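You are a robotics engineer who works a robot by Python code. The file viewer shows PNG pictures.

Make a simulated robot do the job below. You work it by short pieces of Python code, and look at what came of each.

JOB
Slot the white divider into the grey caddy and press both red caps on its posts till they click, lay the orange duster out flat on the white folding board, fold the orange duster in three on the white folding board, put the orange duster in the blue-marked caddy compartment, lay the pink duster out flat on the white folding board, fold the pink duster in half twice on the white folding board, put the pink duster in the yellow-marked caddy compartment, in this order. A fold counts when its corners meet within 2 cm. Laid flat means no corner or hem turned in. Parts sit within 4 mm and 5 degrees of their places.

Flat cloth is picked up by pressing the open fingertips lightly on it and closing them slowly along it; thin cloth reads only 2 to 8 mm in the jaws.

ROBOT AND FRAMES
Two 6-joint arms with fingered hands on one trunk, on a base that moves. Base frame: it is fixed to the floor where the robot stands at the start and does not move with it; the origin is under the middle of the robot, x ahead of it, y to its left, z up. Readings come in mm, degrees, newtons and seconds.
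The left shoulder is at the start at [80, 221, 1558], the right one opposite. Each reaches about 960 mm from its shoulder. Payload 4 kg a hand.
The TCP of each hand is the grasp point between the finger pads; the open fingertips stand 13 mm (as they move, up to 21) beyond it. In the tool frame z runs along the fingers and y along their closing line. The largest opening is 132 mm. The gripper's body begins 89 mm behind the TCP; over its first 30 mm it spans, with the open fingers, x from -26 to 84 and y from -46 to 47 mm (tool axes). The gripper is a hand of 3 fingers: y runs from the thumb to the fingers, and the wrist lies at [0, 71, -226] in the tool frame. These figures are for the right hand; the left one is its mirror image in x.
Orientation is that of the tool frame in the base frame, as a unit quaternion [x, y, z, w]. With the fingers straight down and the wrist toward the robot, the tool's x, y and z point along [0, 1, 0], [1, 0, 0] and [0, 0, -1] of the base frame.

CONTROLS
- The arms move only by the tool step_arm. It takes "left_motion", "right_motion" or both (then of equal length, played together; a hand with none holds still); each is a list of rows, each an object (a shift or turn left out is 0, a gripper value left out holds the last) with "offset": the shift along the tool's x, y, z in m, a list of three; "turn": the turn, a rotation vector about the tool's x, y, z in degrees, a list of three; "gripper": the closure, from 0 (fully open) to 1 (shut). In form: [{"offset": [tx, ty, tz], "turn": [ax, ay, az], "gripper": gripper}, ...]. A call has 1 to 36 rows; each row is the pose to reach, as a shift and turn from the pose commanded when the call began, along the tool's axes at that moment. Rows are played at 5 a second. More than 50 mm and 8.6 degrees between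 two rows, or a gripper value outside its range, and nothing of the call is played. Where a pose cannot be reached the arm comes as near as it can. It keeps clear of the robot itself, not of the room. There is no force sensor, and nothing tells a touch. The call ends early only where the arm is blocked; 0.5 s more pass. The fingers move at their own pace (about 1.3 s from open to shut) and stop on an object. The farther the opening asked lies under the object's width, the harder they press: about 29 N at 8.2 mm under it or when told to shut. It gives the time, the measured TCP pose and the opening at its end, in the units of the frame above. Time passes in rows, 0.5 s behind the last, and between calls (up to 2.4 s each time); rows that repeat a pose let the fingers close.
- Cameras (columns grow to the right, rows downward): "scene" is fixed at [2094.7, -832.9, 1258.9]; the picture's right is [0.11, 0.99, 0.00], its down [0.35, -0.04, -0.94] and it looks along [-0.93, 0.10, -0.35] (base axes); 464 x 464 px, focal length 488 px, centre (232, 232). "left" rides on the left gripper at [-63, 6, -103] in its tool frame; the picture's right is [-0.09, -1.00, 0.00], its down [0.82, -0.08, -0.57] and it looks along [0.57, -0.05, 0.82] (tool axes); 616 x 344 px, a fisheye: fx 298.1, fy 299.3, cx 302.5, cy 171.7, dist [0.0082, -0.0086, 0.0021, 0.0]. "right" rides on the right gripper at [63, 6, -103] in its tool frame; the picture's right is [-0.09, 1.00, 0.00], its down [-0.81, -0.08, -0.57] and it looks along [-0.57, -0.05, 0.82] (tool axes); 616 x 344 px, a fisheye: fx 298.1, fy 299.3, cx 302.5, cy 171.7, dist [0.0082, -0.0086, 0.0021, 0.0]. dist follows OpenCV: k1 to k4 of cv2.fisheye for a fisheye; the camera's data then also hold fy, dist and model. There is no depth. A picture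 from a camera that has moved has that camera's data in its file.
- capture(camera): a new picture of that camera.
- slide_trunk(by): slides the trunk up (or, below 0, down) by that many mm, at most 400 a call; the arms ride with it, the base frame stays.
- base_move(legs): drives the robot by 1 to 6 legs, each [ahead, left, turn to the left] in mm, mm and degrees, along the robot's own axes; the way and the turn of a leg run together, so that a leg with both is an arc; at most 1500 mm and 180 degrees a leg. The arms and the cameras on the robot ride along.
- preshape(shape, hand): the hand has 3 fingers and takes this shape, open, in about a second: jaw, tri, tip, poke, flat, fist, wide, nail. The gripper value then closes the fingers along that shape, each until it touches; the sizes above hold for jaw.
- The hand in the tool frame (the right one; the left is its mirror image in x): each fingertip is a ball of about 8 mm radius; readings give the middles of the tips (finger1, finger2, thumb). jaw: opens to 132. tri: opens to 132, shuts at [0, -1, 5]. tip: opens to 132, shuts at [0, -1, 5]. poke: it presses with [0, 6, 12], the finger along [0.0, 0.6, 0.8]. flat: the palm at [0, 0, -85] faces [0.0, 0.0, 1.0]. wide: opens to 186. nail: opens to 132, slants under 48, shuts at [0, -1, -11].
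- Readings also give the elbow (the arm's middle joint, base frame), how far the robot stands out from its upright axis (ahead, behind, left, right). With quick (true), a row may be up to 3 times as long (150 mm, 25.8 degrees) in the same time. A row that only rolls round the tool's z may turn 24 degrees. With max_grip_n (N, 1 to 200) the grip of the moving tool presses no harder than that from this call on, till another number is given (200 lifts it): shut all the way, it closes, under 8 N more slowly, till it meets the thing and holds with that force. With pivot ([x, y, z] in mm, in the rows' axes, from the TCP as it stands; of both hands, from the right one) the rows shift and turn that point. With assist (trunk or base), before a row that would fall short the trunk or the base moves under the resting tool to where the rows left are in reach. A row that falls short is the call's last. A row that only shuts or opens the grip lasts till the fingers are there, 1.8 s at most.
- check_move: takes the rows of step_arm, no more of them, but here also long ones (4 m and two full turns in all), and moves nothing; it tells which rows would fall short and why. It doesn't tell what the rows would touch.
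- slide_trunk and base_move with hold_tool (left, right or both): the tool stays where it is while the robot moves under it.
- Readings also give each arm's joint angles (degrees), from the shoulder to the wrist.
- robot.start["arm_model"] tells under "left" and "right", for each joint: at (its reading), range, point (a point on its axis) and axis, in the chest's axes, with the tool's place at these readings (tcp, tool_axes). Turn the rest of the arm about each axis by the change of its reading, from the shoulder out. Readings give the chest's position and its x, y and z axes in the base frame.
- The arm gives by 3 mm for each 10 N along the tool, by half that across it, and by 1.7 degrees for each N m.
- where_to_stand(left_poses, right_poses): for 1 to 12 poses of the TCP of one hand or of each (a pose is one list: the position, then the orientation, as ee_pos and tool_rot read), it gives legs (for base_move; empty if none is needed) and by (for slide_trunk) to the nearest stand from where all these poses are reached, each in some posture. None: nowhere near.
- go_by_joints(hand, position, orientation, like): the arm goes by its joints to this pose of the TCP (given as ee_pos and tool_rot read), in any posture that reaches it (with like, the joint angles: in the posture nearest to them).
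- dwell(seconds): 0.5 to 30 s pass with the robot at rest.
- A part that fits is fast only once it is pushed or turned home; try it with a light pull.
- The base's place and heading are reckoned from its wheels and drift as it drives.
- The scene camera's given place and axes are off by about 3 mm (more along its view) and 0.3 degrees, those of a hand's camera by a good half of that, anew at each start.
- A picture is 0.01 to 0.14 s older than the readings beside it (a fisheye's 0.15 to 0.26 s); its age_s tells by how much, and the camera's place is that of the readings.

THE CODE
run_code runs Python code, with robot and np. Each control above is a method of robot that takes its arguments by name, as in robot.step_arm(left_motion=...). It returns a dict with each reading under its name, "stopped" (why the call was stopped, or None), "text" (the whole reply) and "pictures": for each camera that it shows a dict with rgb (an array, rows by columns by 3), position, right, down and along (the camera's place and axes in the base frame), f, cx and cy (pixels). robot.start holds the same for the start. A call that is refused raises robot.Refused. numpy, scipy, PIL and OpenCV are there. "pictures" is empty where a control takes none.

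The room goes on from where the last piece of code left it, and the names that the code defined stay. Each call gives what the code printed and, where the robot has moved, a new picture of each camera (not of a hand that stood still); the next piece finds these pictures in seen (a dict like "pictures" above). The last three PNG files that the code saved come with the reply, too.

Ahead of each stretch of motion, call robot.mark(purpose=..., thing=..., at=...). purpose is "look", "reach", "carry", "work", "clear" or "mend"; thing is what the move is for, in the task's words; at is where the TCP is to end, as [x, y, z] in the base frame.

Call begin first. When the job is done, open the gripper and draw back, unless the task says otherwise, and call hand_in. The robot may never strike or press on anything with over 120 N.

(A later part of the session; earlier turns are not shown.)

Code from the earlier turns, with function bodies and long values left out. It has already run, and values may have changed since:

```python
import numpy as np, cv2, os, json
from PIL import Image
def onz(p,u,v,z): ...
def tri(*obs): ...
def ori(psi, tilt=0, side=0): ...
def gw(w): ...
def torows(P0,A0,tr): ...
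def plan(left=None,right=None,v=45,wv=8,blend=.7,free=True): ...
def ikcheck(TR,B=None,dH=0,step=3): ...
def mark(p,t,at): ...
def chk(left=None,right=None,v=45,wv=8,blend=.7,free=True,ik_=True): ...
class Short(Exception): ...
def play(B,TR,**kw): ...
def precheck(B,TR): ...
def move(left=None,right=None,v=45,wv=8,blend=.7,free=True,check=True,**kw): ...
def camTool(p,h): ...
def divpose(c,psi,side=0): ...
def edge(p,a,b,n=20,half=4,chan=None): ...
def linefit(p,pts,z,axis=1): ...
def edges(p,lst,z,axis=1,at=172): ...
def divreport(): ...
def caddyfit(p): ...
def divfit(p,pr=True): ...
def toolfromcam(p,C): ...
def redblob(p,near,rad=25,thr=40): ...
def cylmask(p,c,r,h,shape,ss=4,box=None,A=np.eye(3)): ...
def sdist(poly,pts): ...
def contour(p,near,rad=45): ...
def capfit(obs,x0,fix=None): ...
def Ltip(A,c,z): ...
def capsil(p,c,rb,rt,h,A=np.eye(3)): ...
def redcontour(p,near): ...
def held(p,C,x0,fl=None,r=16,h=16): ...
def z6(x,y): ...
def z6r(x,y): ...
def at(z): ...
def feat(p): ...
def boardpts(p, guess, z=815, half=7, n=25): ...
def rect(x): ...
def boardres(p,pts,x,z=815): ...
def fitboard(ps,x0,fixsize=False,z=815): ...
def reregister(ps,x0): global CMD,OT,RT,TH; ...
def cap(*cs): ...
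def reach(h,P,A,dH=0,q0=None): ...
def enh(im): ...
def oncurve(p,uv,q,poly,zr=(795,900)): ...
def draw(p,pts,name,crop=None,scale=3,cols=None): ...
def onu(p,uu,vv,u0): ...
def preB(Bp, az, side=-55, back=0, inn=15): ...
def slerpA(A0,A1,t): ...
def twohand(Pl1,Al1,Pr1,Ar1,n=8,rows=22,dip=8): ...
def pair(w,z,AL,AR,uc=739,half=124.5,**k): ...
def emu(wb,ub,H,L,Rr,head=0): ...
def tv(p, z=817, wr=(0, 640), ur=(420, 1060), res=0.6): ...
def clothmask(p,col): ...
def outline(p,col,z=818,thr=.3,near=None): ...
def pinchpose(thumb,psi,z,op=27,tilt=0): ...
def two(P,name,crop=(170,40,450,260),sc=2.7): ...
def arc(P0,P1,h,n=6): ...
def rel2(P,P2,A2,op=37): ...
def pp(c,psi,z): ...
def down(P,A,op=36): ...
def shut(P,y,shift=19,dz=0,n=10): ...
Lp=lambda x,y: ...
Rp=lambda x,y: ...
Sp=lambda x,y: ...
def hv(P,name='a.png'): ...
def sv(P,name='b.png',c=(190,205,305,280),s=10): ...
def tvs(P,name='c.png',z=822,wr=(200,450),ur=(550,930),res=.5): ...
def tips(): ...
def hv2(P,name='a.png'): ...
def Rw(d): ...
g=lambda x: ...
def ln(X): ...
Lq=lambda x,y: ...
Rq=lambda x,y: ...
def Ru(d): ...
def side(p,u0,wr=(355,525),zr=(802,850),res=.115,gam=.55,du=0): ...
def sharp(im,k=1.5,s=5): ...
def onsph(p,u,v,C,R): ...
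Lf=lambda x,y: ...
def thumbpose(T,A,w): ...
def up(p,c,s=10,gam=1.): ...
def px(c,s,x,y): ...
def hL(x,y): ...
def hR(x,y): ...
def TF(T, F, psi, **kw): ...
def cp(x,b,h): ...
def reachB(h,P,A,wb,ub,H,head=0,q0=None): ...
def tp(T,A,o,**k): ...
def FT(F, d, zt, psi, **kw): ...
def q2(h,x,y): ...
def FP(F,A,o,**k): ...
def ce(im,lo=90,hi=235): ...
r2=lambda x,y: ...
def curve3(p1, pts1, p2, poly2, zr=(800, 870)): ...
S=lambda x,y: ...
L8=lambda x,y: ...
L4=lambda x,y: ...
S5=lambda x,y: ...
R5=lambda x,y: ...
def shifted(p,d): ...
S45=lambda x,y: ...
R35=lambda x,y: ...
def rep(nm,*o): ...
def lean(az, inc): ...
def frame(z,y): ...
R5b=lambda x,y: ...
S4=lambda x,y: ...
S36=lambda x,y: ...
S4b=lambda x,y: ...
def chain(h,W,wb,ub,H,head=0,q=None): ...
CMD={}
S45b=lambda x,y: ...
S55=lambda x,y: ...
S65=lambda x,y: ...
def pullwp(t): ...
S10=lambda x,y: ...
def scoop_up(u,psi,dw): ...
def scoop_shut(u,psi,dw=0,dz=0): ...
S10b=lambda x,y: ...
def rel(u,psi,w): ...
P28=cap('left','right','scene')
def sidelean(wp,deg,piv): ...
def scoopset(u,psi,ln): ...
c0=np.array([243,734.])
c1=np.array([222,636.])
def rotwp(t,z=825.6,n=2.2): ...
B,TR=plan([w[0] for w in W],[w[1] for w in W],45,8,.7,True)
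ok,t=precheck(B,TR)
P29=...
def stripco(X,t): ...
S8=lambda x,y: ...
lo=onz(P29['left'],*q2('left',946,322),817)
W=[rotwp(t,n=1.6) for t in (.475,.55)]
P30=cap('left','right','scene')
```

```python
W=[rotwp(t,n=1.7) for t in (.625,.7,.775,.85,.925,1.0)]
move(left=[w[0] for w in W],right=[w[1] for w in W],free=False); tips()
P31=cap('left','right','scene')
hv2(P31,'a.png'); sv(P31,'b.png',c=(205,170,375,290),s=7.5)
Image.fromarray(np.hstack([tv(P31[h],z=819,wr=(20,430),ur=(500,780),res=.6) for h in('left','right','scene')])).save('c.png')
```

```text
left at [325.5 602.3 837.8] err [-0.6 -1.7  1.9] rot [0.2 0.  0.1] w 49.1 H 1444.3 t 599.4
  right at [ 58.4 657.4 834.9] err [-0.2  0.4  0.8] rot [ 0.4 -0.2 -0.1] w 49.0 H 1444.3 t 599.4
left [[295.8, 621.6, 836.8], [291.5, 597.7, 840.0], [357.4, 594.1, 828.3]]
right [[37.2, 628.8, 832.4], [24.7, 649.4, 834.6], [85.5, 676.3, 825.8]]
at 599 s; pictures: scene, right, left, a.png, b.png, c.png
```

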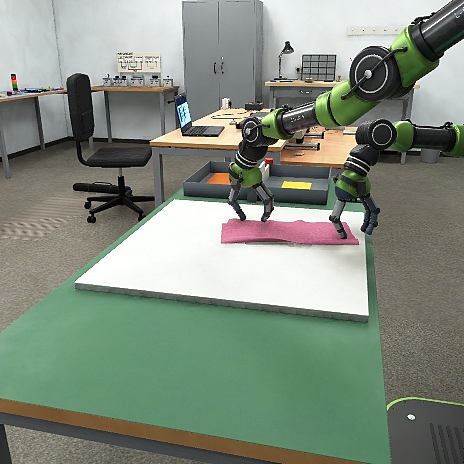

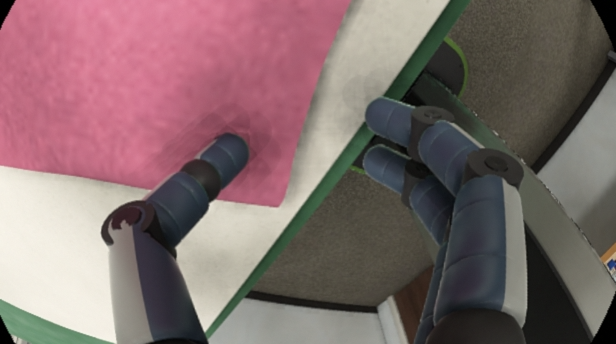

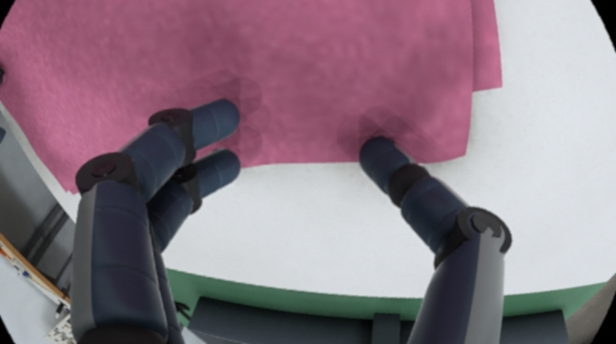

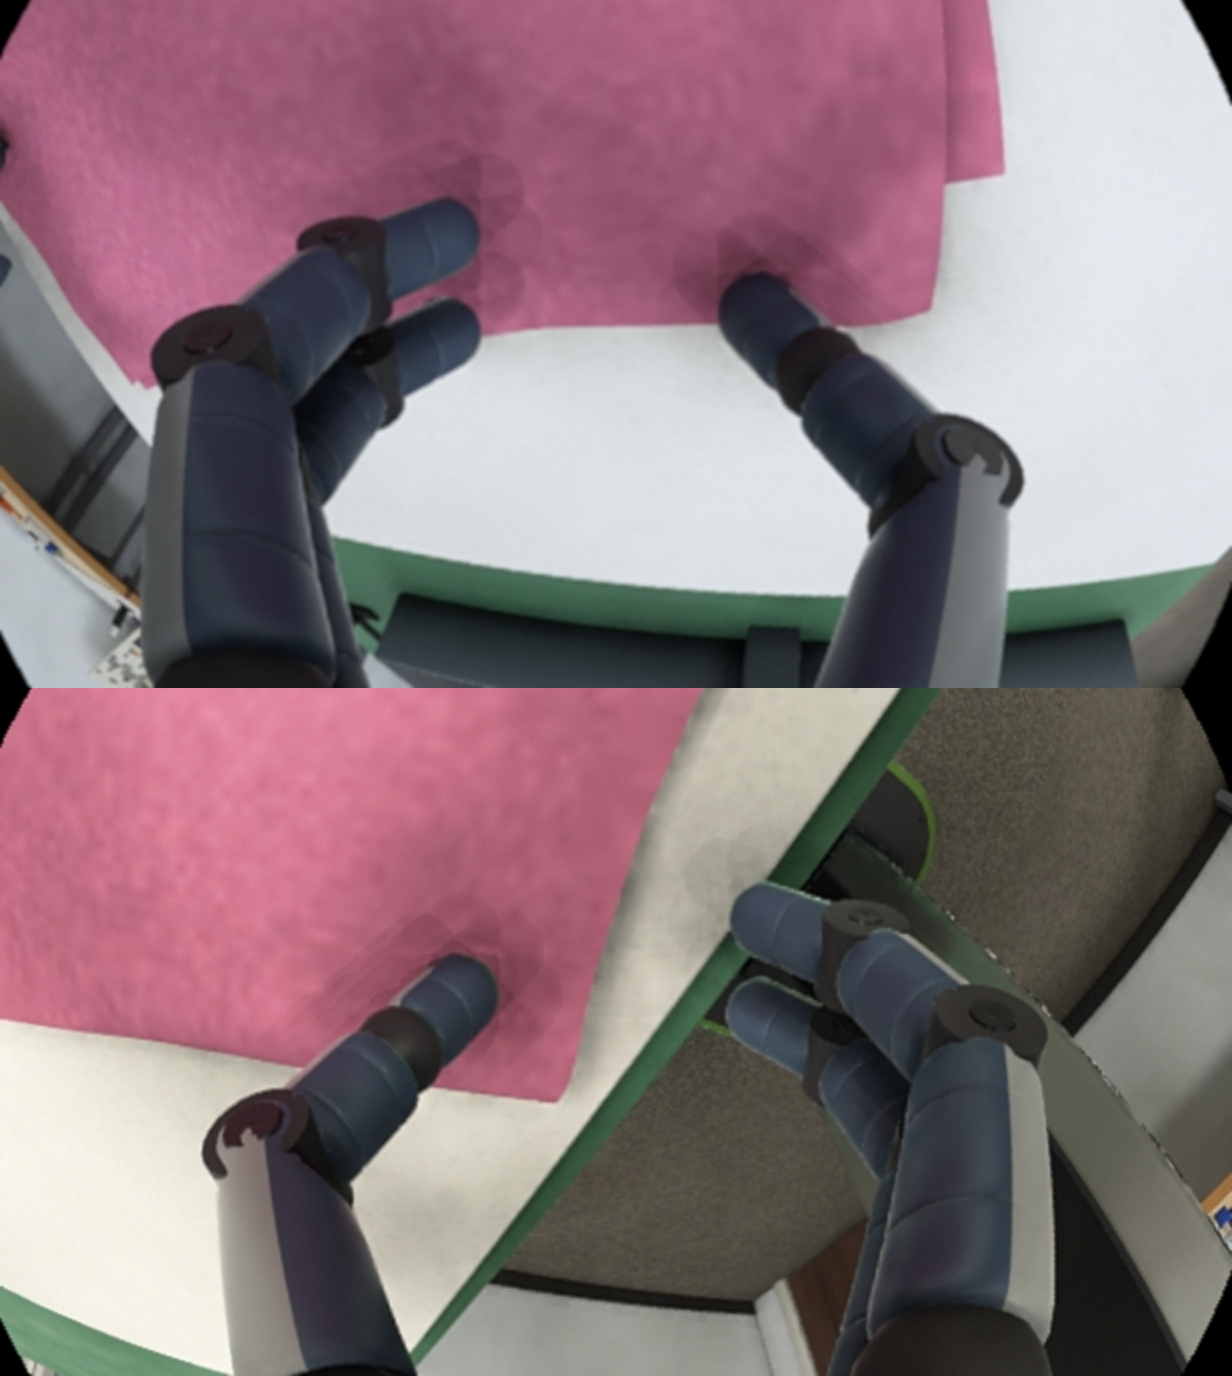

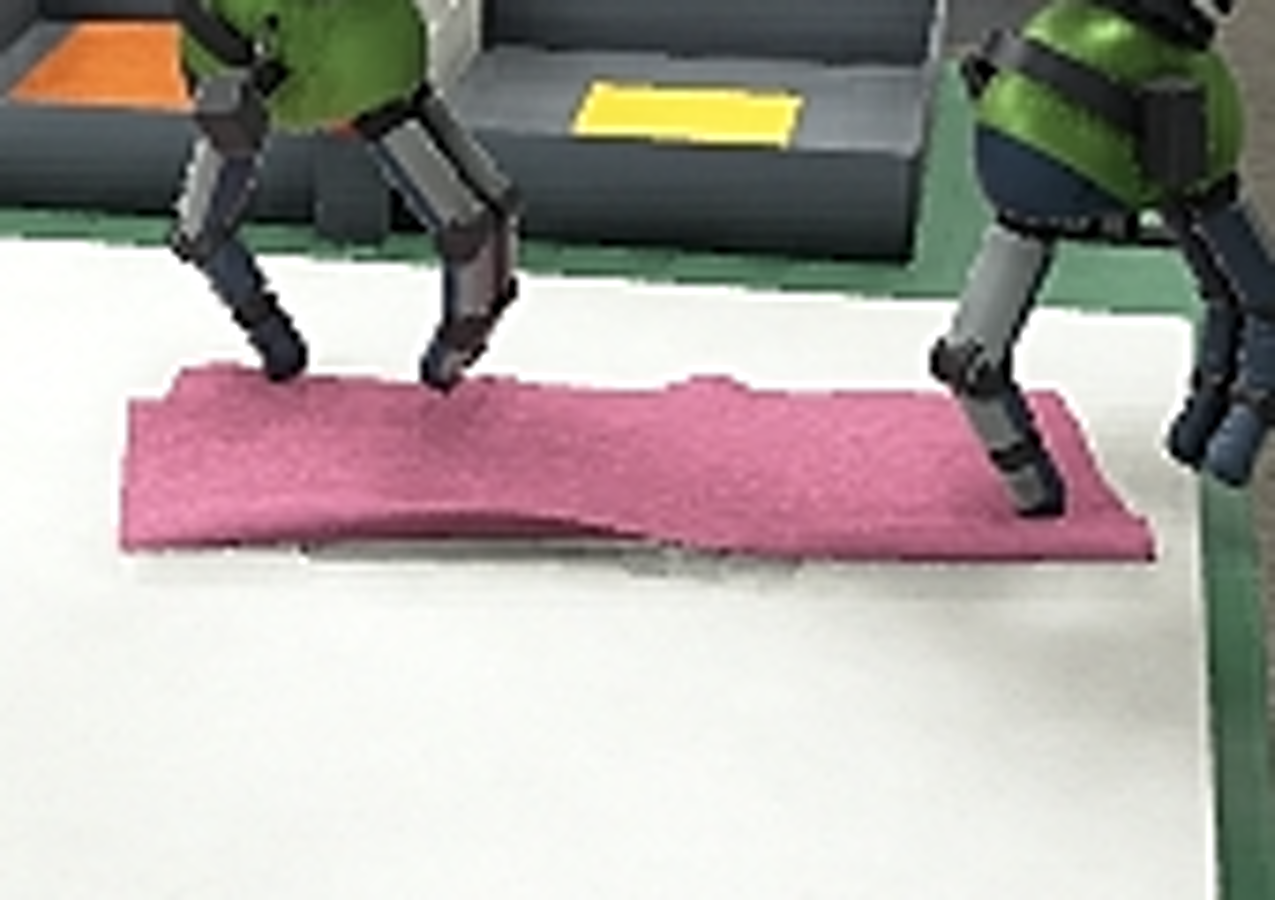

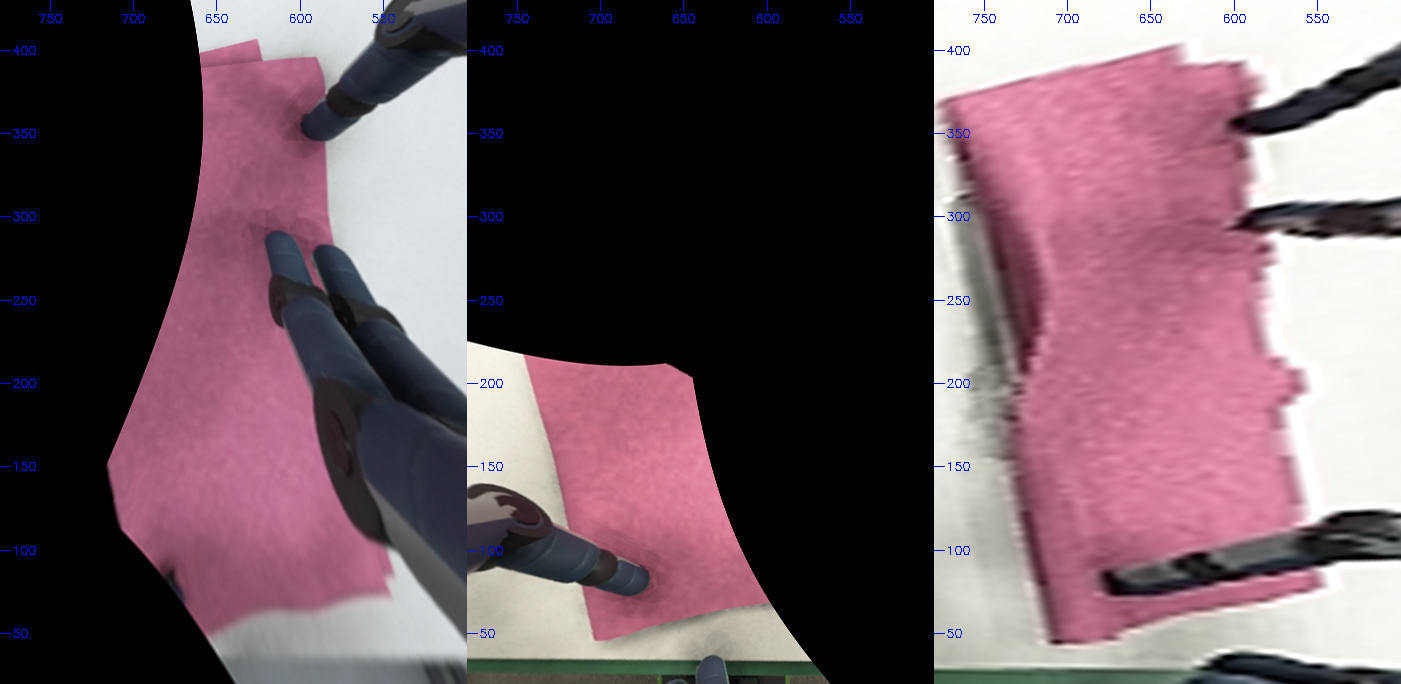

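```python
print('lower',onz(P31['left'],*q2('left',1005,173),817).round(1),'upper',onz(P31['left'],*q2('left',931,309),818).round(1))
Pl,Al=CMD['left']
mark('mend','pink duster, square the first fold',Pl+[9,36,0])
move(left=[dict(p=Pl+[5,20,0.3],A=Al,n=4)],free=False); tips()
P32=cap('left','right','scene')
hv2(P32,'a.png'); sv(P32,'b.png',c=(205,190,375,270),s=7.5)
```

```text
lower [408.1 625.2 817. ] upper [396.7 590.  818. ]
  left at [329.  624.6 837.8] err [-2.1  0.6  1.6] rot [0.2 0.  0.1] w 49.2 H 1444.3 t 601.6
left [[299.3, 643.9, 836.8], [295.0, 620.0, 840.0], [360.9, 616.4, 828.3]]
right [[37.2, 628.9, 832.3], [24.7, 649.4, 834.5], [85.5, 676.3, 825.9]]
at 602 s; pictures: scene, left, a.png, b.png
```

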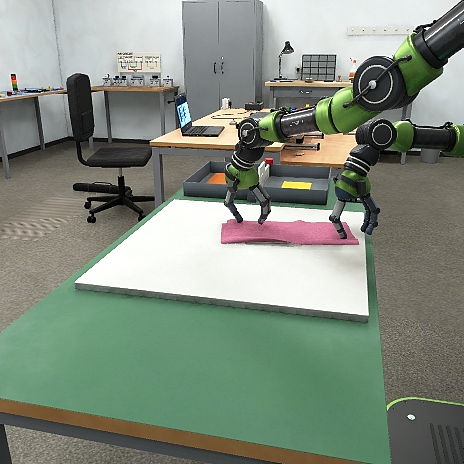

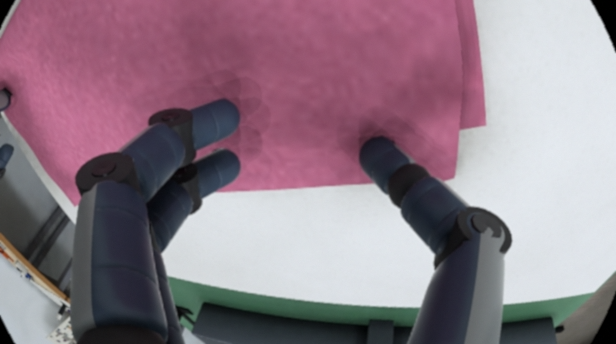

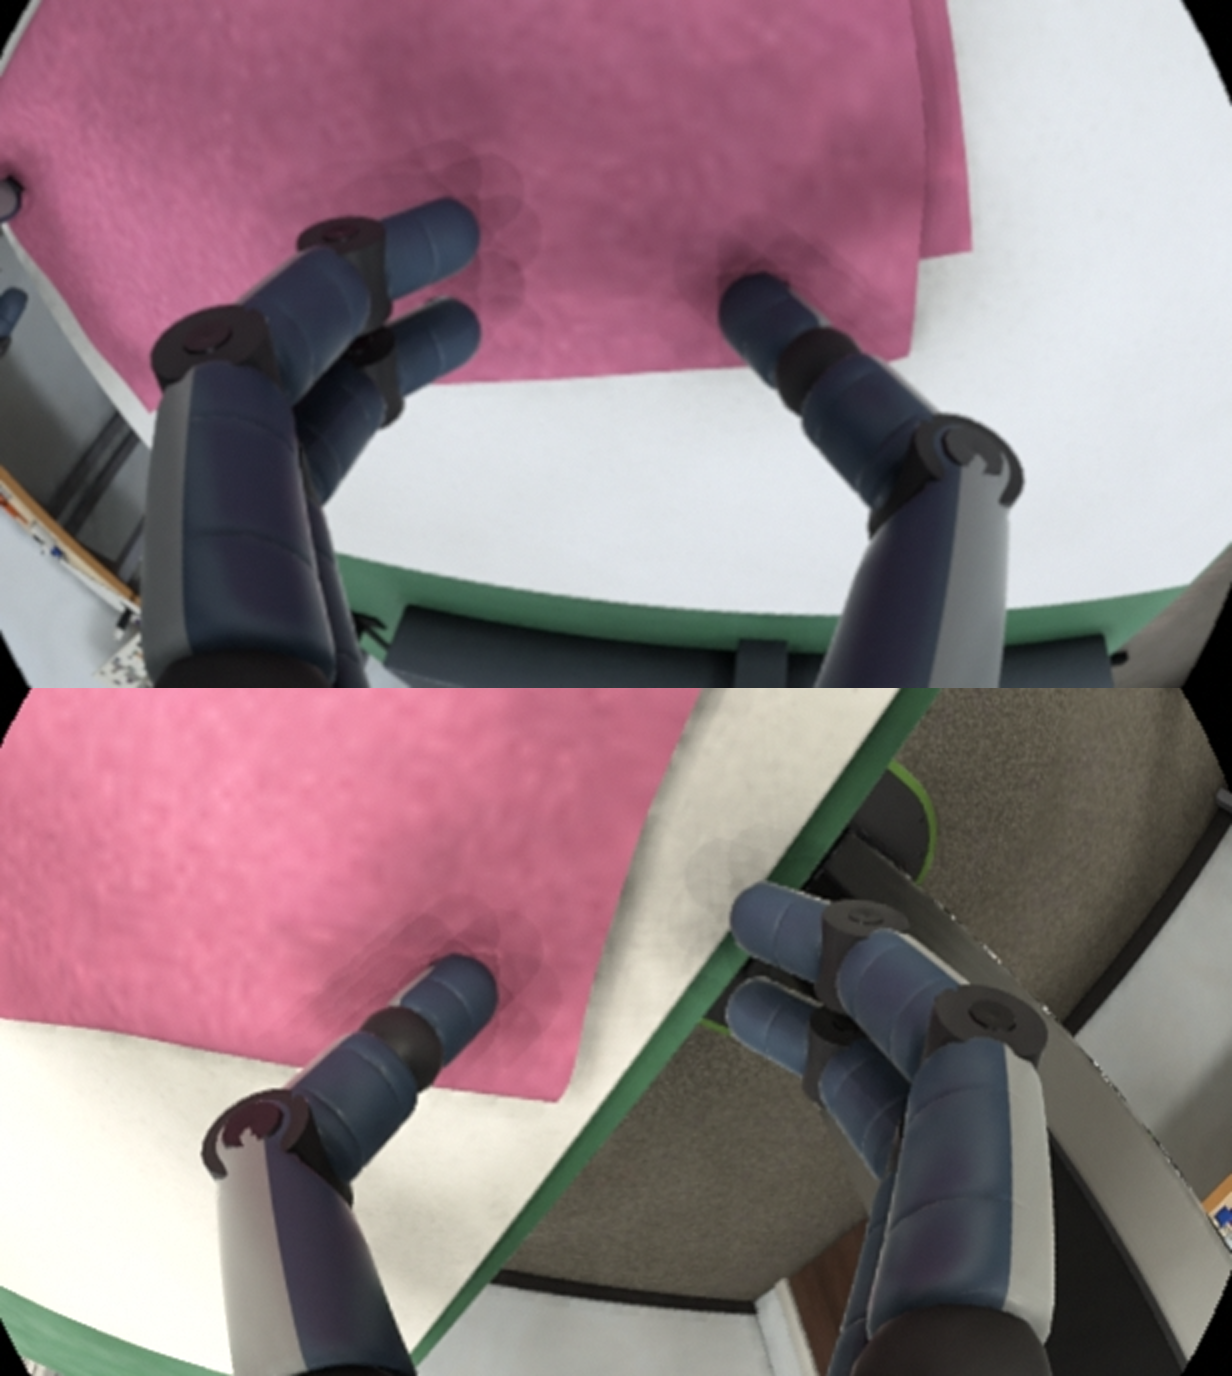

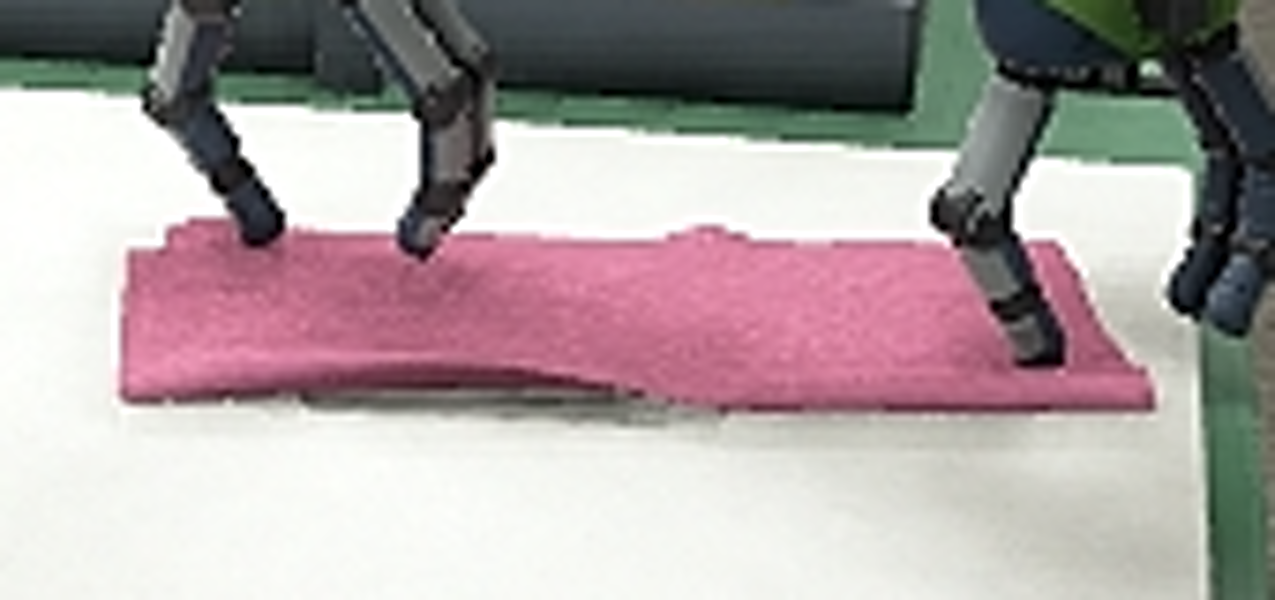

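```python
print('lower',onz(P32['left'],*q2('left',972,250),817).round(1),'upper',onz(P32['left'],*q2('left',909,356),818).round(1))
print('upper hem',[onz(P32['left'],*q2('left',*p),819).round(1).tolist() for p in [(740,367),(450,383)]])
print('lower far hem dir',onz(P32['left'],*q2('left',921,258),817).round(1),onz(P32['left'],*q2('left',948,5),817).round(1))
S75=lambda x,y: px((205,190),7.5,x,y)
print('crease',[onz(P32['scene'],*S75(*p),817).round(1).tolist() for p in [(122,402),(240,400),(720,407),(1155,410)]])
Image.fromarray(np.vstack([up(P32['scene'],(215,210,295,255),15,.7),up(P31['scene'],(215,210,295,255),15,.7)])).save('b.png')
```

```text
lower [408.9 625.5 817. ] upper [398.8 594.4 818. ]
upper hem [[355.2, 590.3, 819.0], [270.7, 580.1, 819.0]]
lower far hem dir [396.7 622.8 817. ] [396.1 678.6 817. ]
crease [[370.1, 773.4, 817.0], [333.2, 762.8, 817.0], [180.5, 733.1, 817.0], [43.3, 703.5, 817.0]]
at 602 s; pictures: b.png
```

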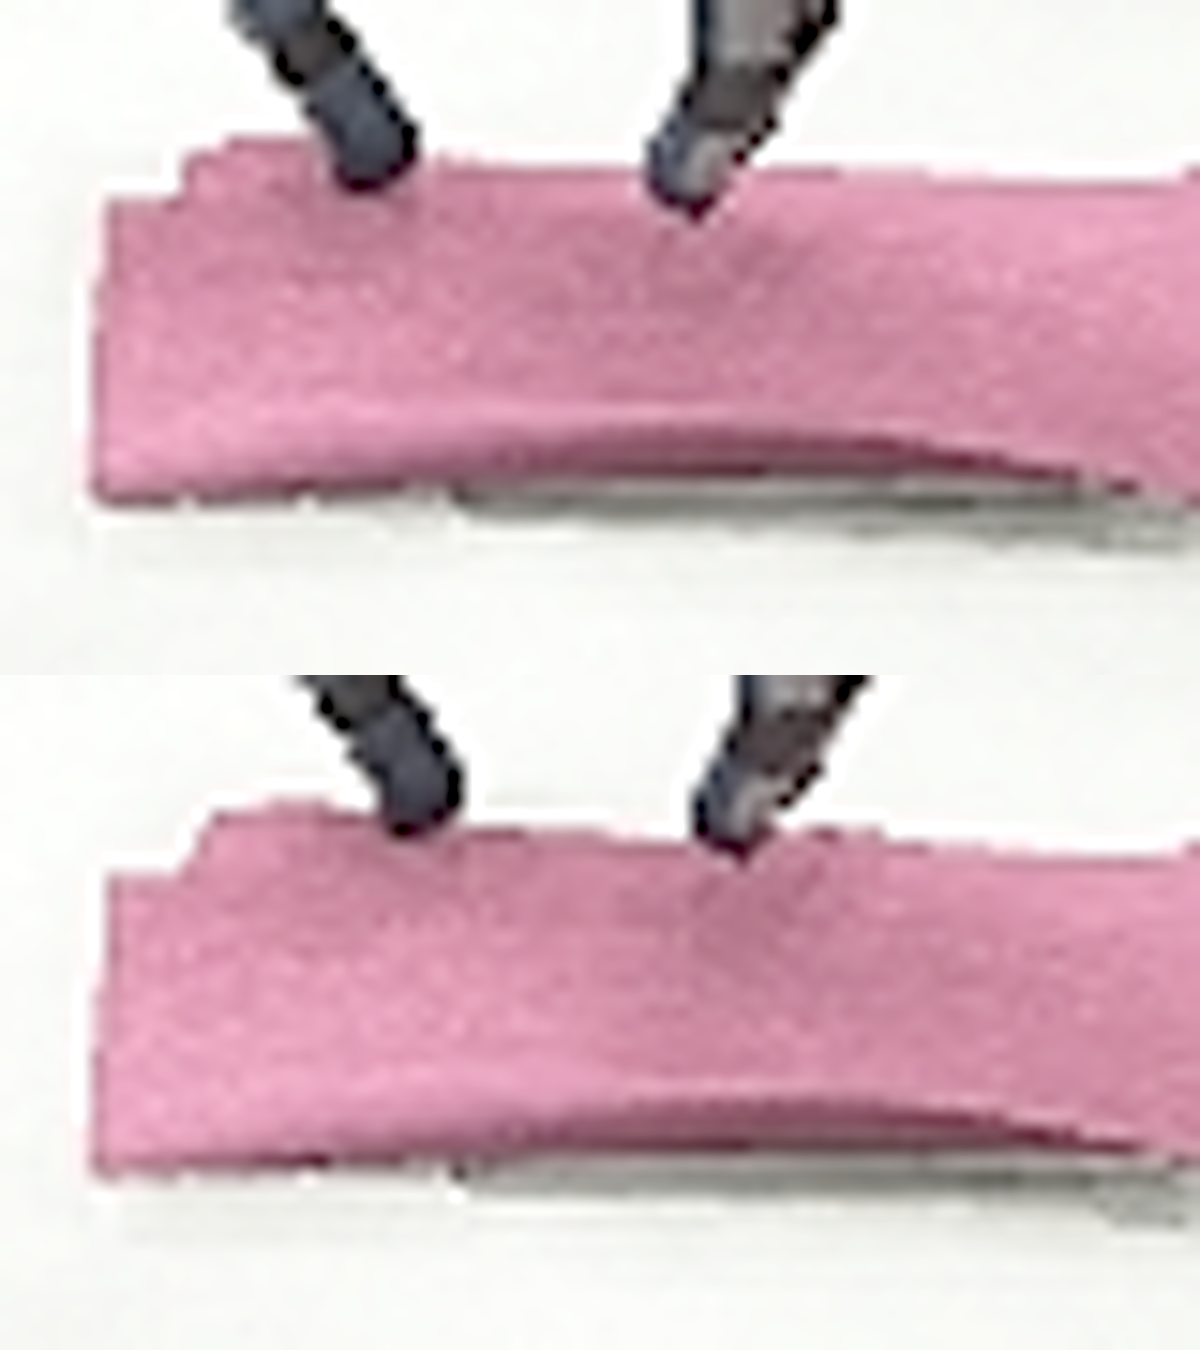

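```python
AlS=Ru(-12)@ori(-188,13); ArP=Ru(12)@ori(-152,13)
Pl,Al=CMD['left']; Pr,Ar=CMD['right']
L=[dict(p=Pl+[0,0,18],A=Al,n=1.5),tp([352,690,850],AlS,50,n=3.5),tp([348,698,838],AlS,50,n=1.5),dict(n=4),tp([348,698,825],AlS,50,n=3)]
Rr=[dict(p=Pr+[0,0,25],A=Ar,n=1.5),tp([170,630,870],slerpA(Ar,ArP,.5),50,n=3),tp([395,622,856],ArP,50,n=5),tp([407,627,838],ArP,50,n=1.5),tp([407,627,823.5],ArP,50,n=2.5)]
print(chain('right',Rr[-1:],-303.1,744.8,1444.2))
mark('mend','pink duster, square the first fold',[378,660,835])
move(left=L,right=Rr,free=False); tips()
P33=cap('left','right','scene')
hv2(P33,'a.png'); sv(P33,'b.png',c=(205,190,375,270),s=7.5)
```

```text
[([-3, 38, 40, 27, -54, 146], 0.0)]
  left at [315.2 705.4 838.3] err [-0.6  0.5  2.6] rot [ 0.  -0.2 -0.1] w 49.3 H 1444.5 t 605.9
  right at [379.6 611.6 835.4] err [1.3 1.9 3.4] rot [ 0.3 -0.3  0.1] w 48.3 H 1444.5 t 605.9
left [[284.3, 722.7, 836.7], [281.6, 698.9, 841.7], [347.4, 698.5, 828.6]]
right [[355.7, 585.4, 831.6], [345.4, 606.6, 836.4], [406.8, 628.3, 827.7]]
at 606 s; pictures: scene, right, left, a.png, b.png
```

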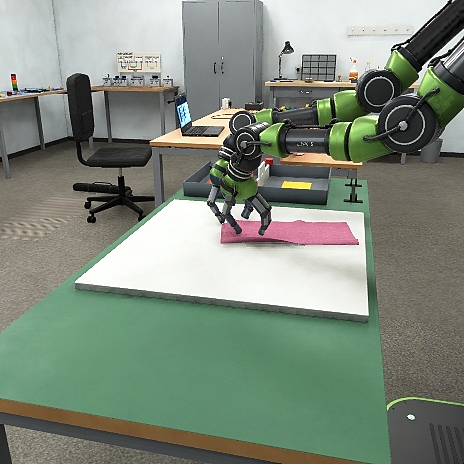

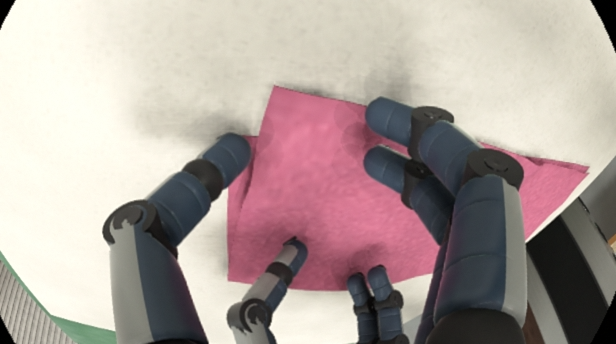

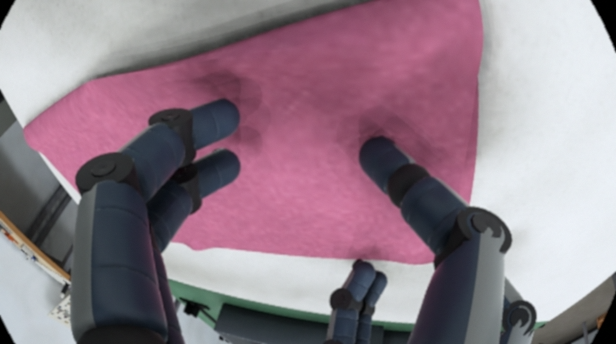

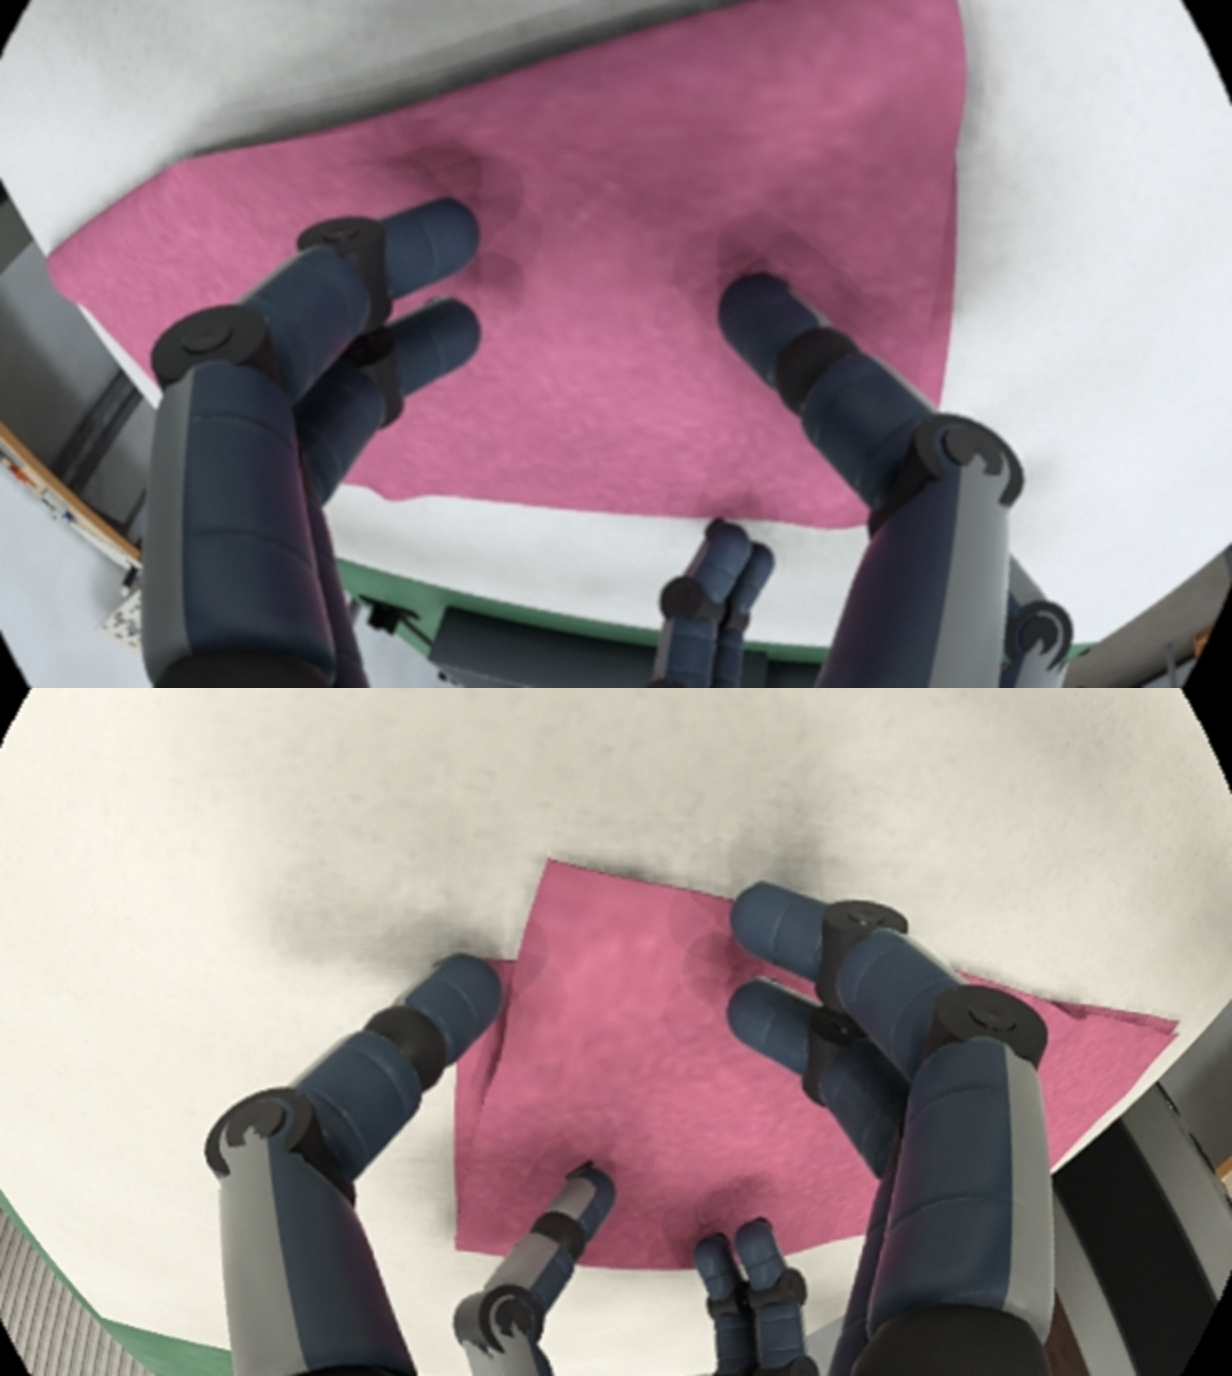

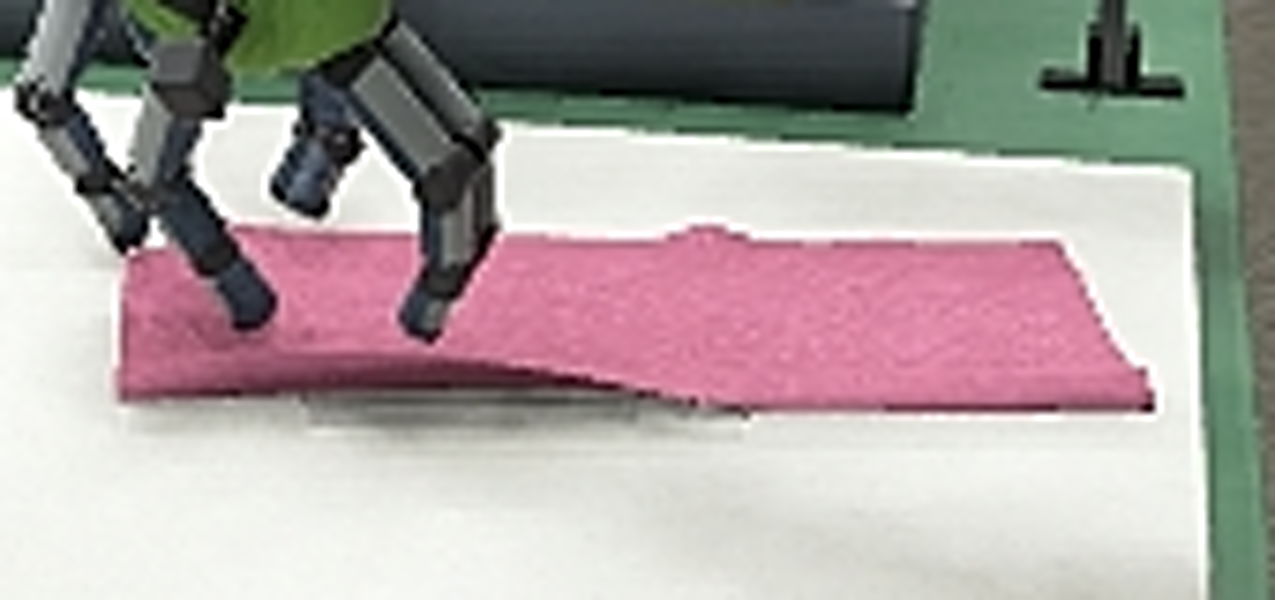

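```python
Pl,Al=CMD['left']
move(left=[dict(p=Pl+[2,30,0.3],A=Al,n=6)],free=False); tips()
P34=cap('left','right','scene')
hv2(P34,'a.png'); sv(P34,'b.png',c=(205,190,375,270),s=7.5)
```

```text
left at [317.  734.8 837.6] err [-0.8 -0.1  1.6] rot [ 0.  -0.2 -0.1] w 49.3 H 1444.5 t 607.9
left [[286.1, 752.1, 836.0], [283.4, 728.3, 841.0], [349.2, 728.0, 827.9]]
right [[356.1, 583.1, 831.1], [345.8, 604.4, 835.9], [408.4, 627.0, 827.0]]
at 608 s; pictures: scene, left, a.png, b.png
```

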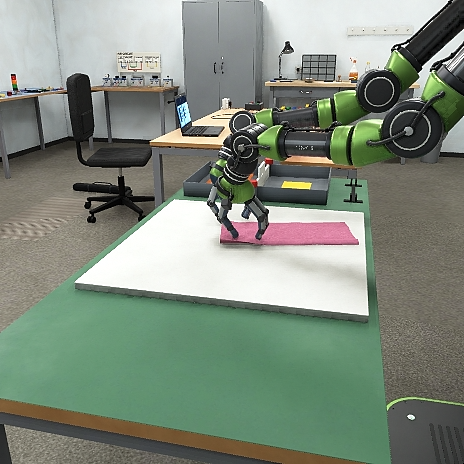

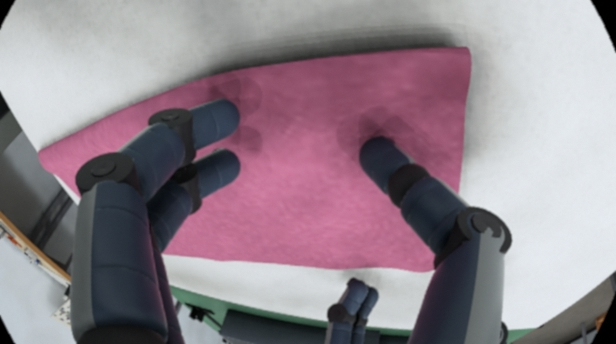

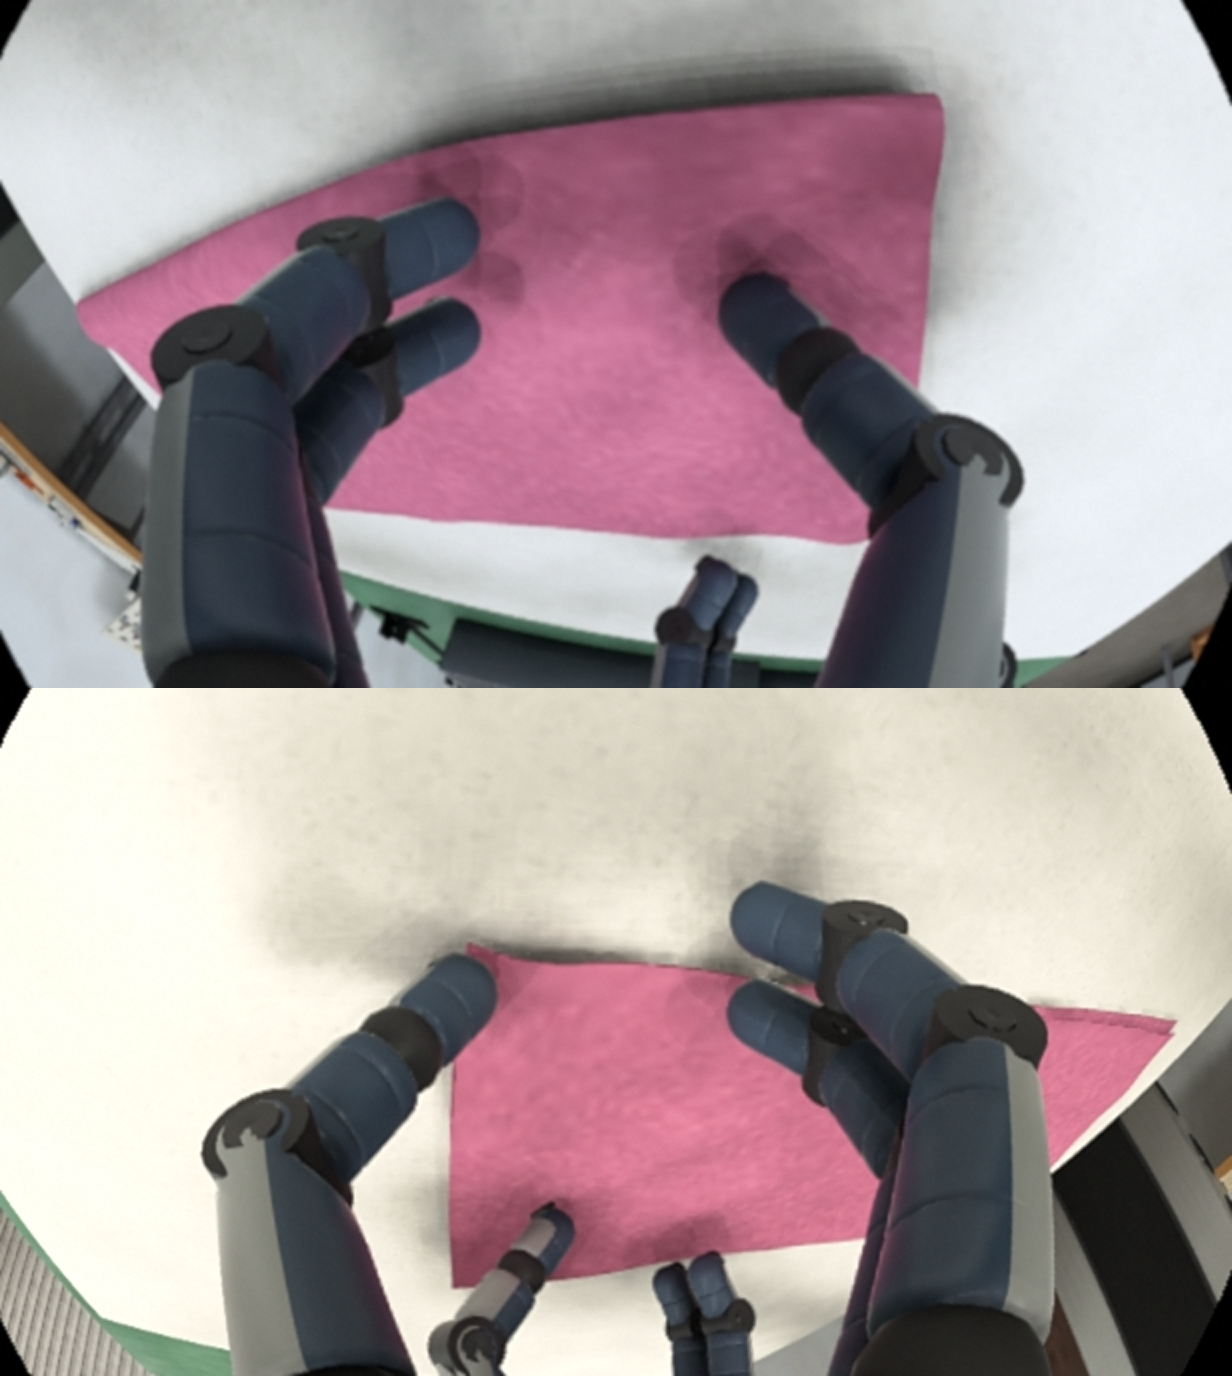

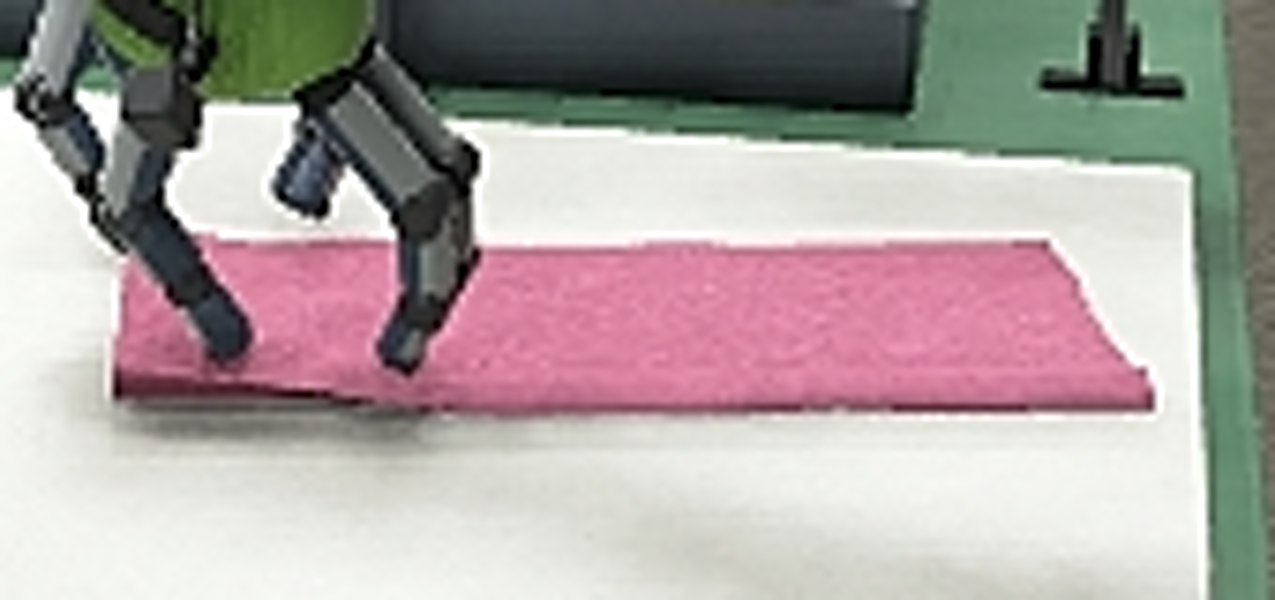

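```python
for z in (819,823): print('upper',onz(P34['right'],*q2('right',468,943),z).round(1),[onz(P34['right'],*q2('right',*p),z).round(1).tolist() for p in [(510,960),(650,965),(800,985)]])
print('lower hem before',onz(P33['right'],*q2('right',515,961),817).round(1))
print('near corners',onz(P34['right'],*q2('right',1176,1021),817).round(1),onz(P34['right'],*q2('right',1172,1035),820).round(1))
print('crease L',[onz(P34['left'],*q2('left',*p),821).round(1).tolist() for p in [(938,95),(700,112),(450,148),(250,215),(78,302)]])
Image.fromarray(up(P34['right'],(200,100,420,200),6,.7)).save('a.png')
```

```text
upper [406.1 619.2 819. ] [[395.9, 620.9, 819.0], [365.2, 612.1, 819.0], [324.7, 604.6, 819.0]]
upper [406.8 616.4 823. ] [[397.0, 617.9, 823.0], [367.4, 609.5, 823.0], [328.4, 602.3, 823.0]]
lower hem before [394.6 622.8 817. ]
near corners [ 91.1 544.4 817. ] [ 89.  550.9 820. ]
crease L [[377.6, 776.9, 821.0], [333.9, 769.4, 821.0], [281.3, 761.9, 821.0], [210.8, 746.1, 821.0], [47.5, 704.1, 821.0]]
at 608 s; pictures: a.png
```

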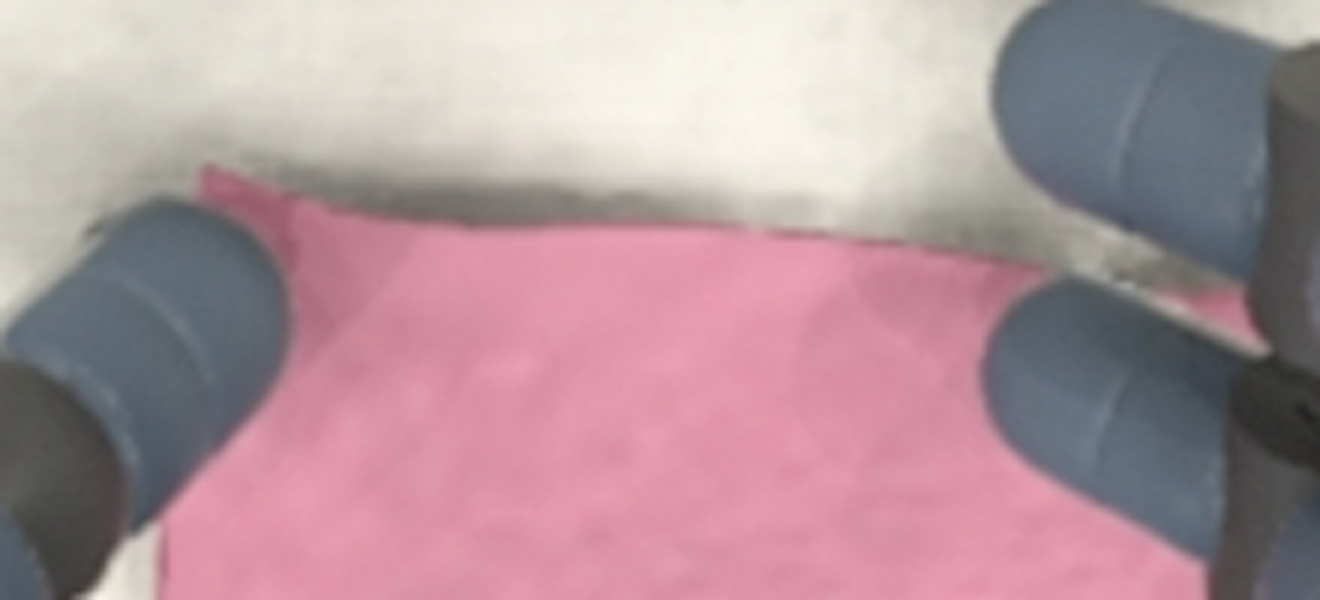

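```python
Pl,Al=CMD['left']; Pr,Ar=CMD['right']
AlD=Ru(-8)@ori(-170,10); ArD=Ru(8)@ori(-148,10)
L=[dict(n=2),dict(p=Pl+[0,3,0],A=Al,n=1),dict(p=Pl+[0,3,28],A=Al,n=2),tp([250,715,890],slerpA(Al,AlD,.4),50,n=3.5),tp([115,695,880],AlD,50,n=5)]
Rr=[dict(p=Pr+[4,0,26],A=Ar,n=2.5),tp([385,615,880],Ar,50,n=2.5),tp([280,595,890],slerpA(Ar,ArD,.4),50,n=3.5),tp([145,588,880],ArD,50,n=5)]
mark('reach','folded pink duster, near end',[85,630,835])
move(left=L,right=Rr,free=False)
P35=cap('left','right','scene')
hv2(P35,'a.png'); sv(P35,'b.png',c=(205,190,375,270),s=7.5)
Image.fromarray(np.hstack([tv(P35[h],z=819,wr=(20,430),ur=(500,800),res=.6) for h in('left','right','scene')])).save('c.png')
```

```text
left at [ 81.1 690.6 893.2] err [-1.4 -0.2  2.3] rot [-0.2 -0.2 -0.1] w 49.1 H 1445.3 t 611.6
  right at [117.5 569.9 888.6] err [0.5 0.7 0.9] rot [ 0.2  0.1 -0.3] w 49.2 H 1445.3 t 611.6
at 612 s; pictures: scene, right, left, a.png, b.png, c.png
```

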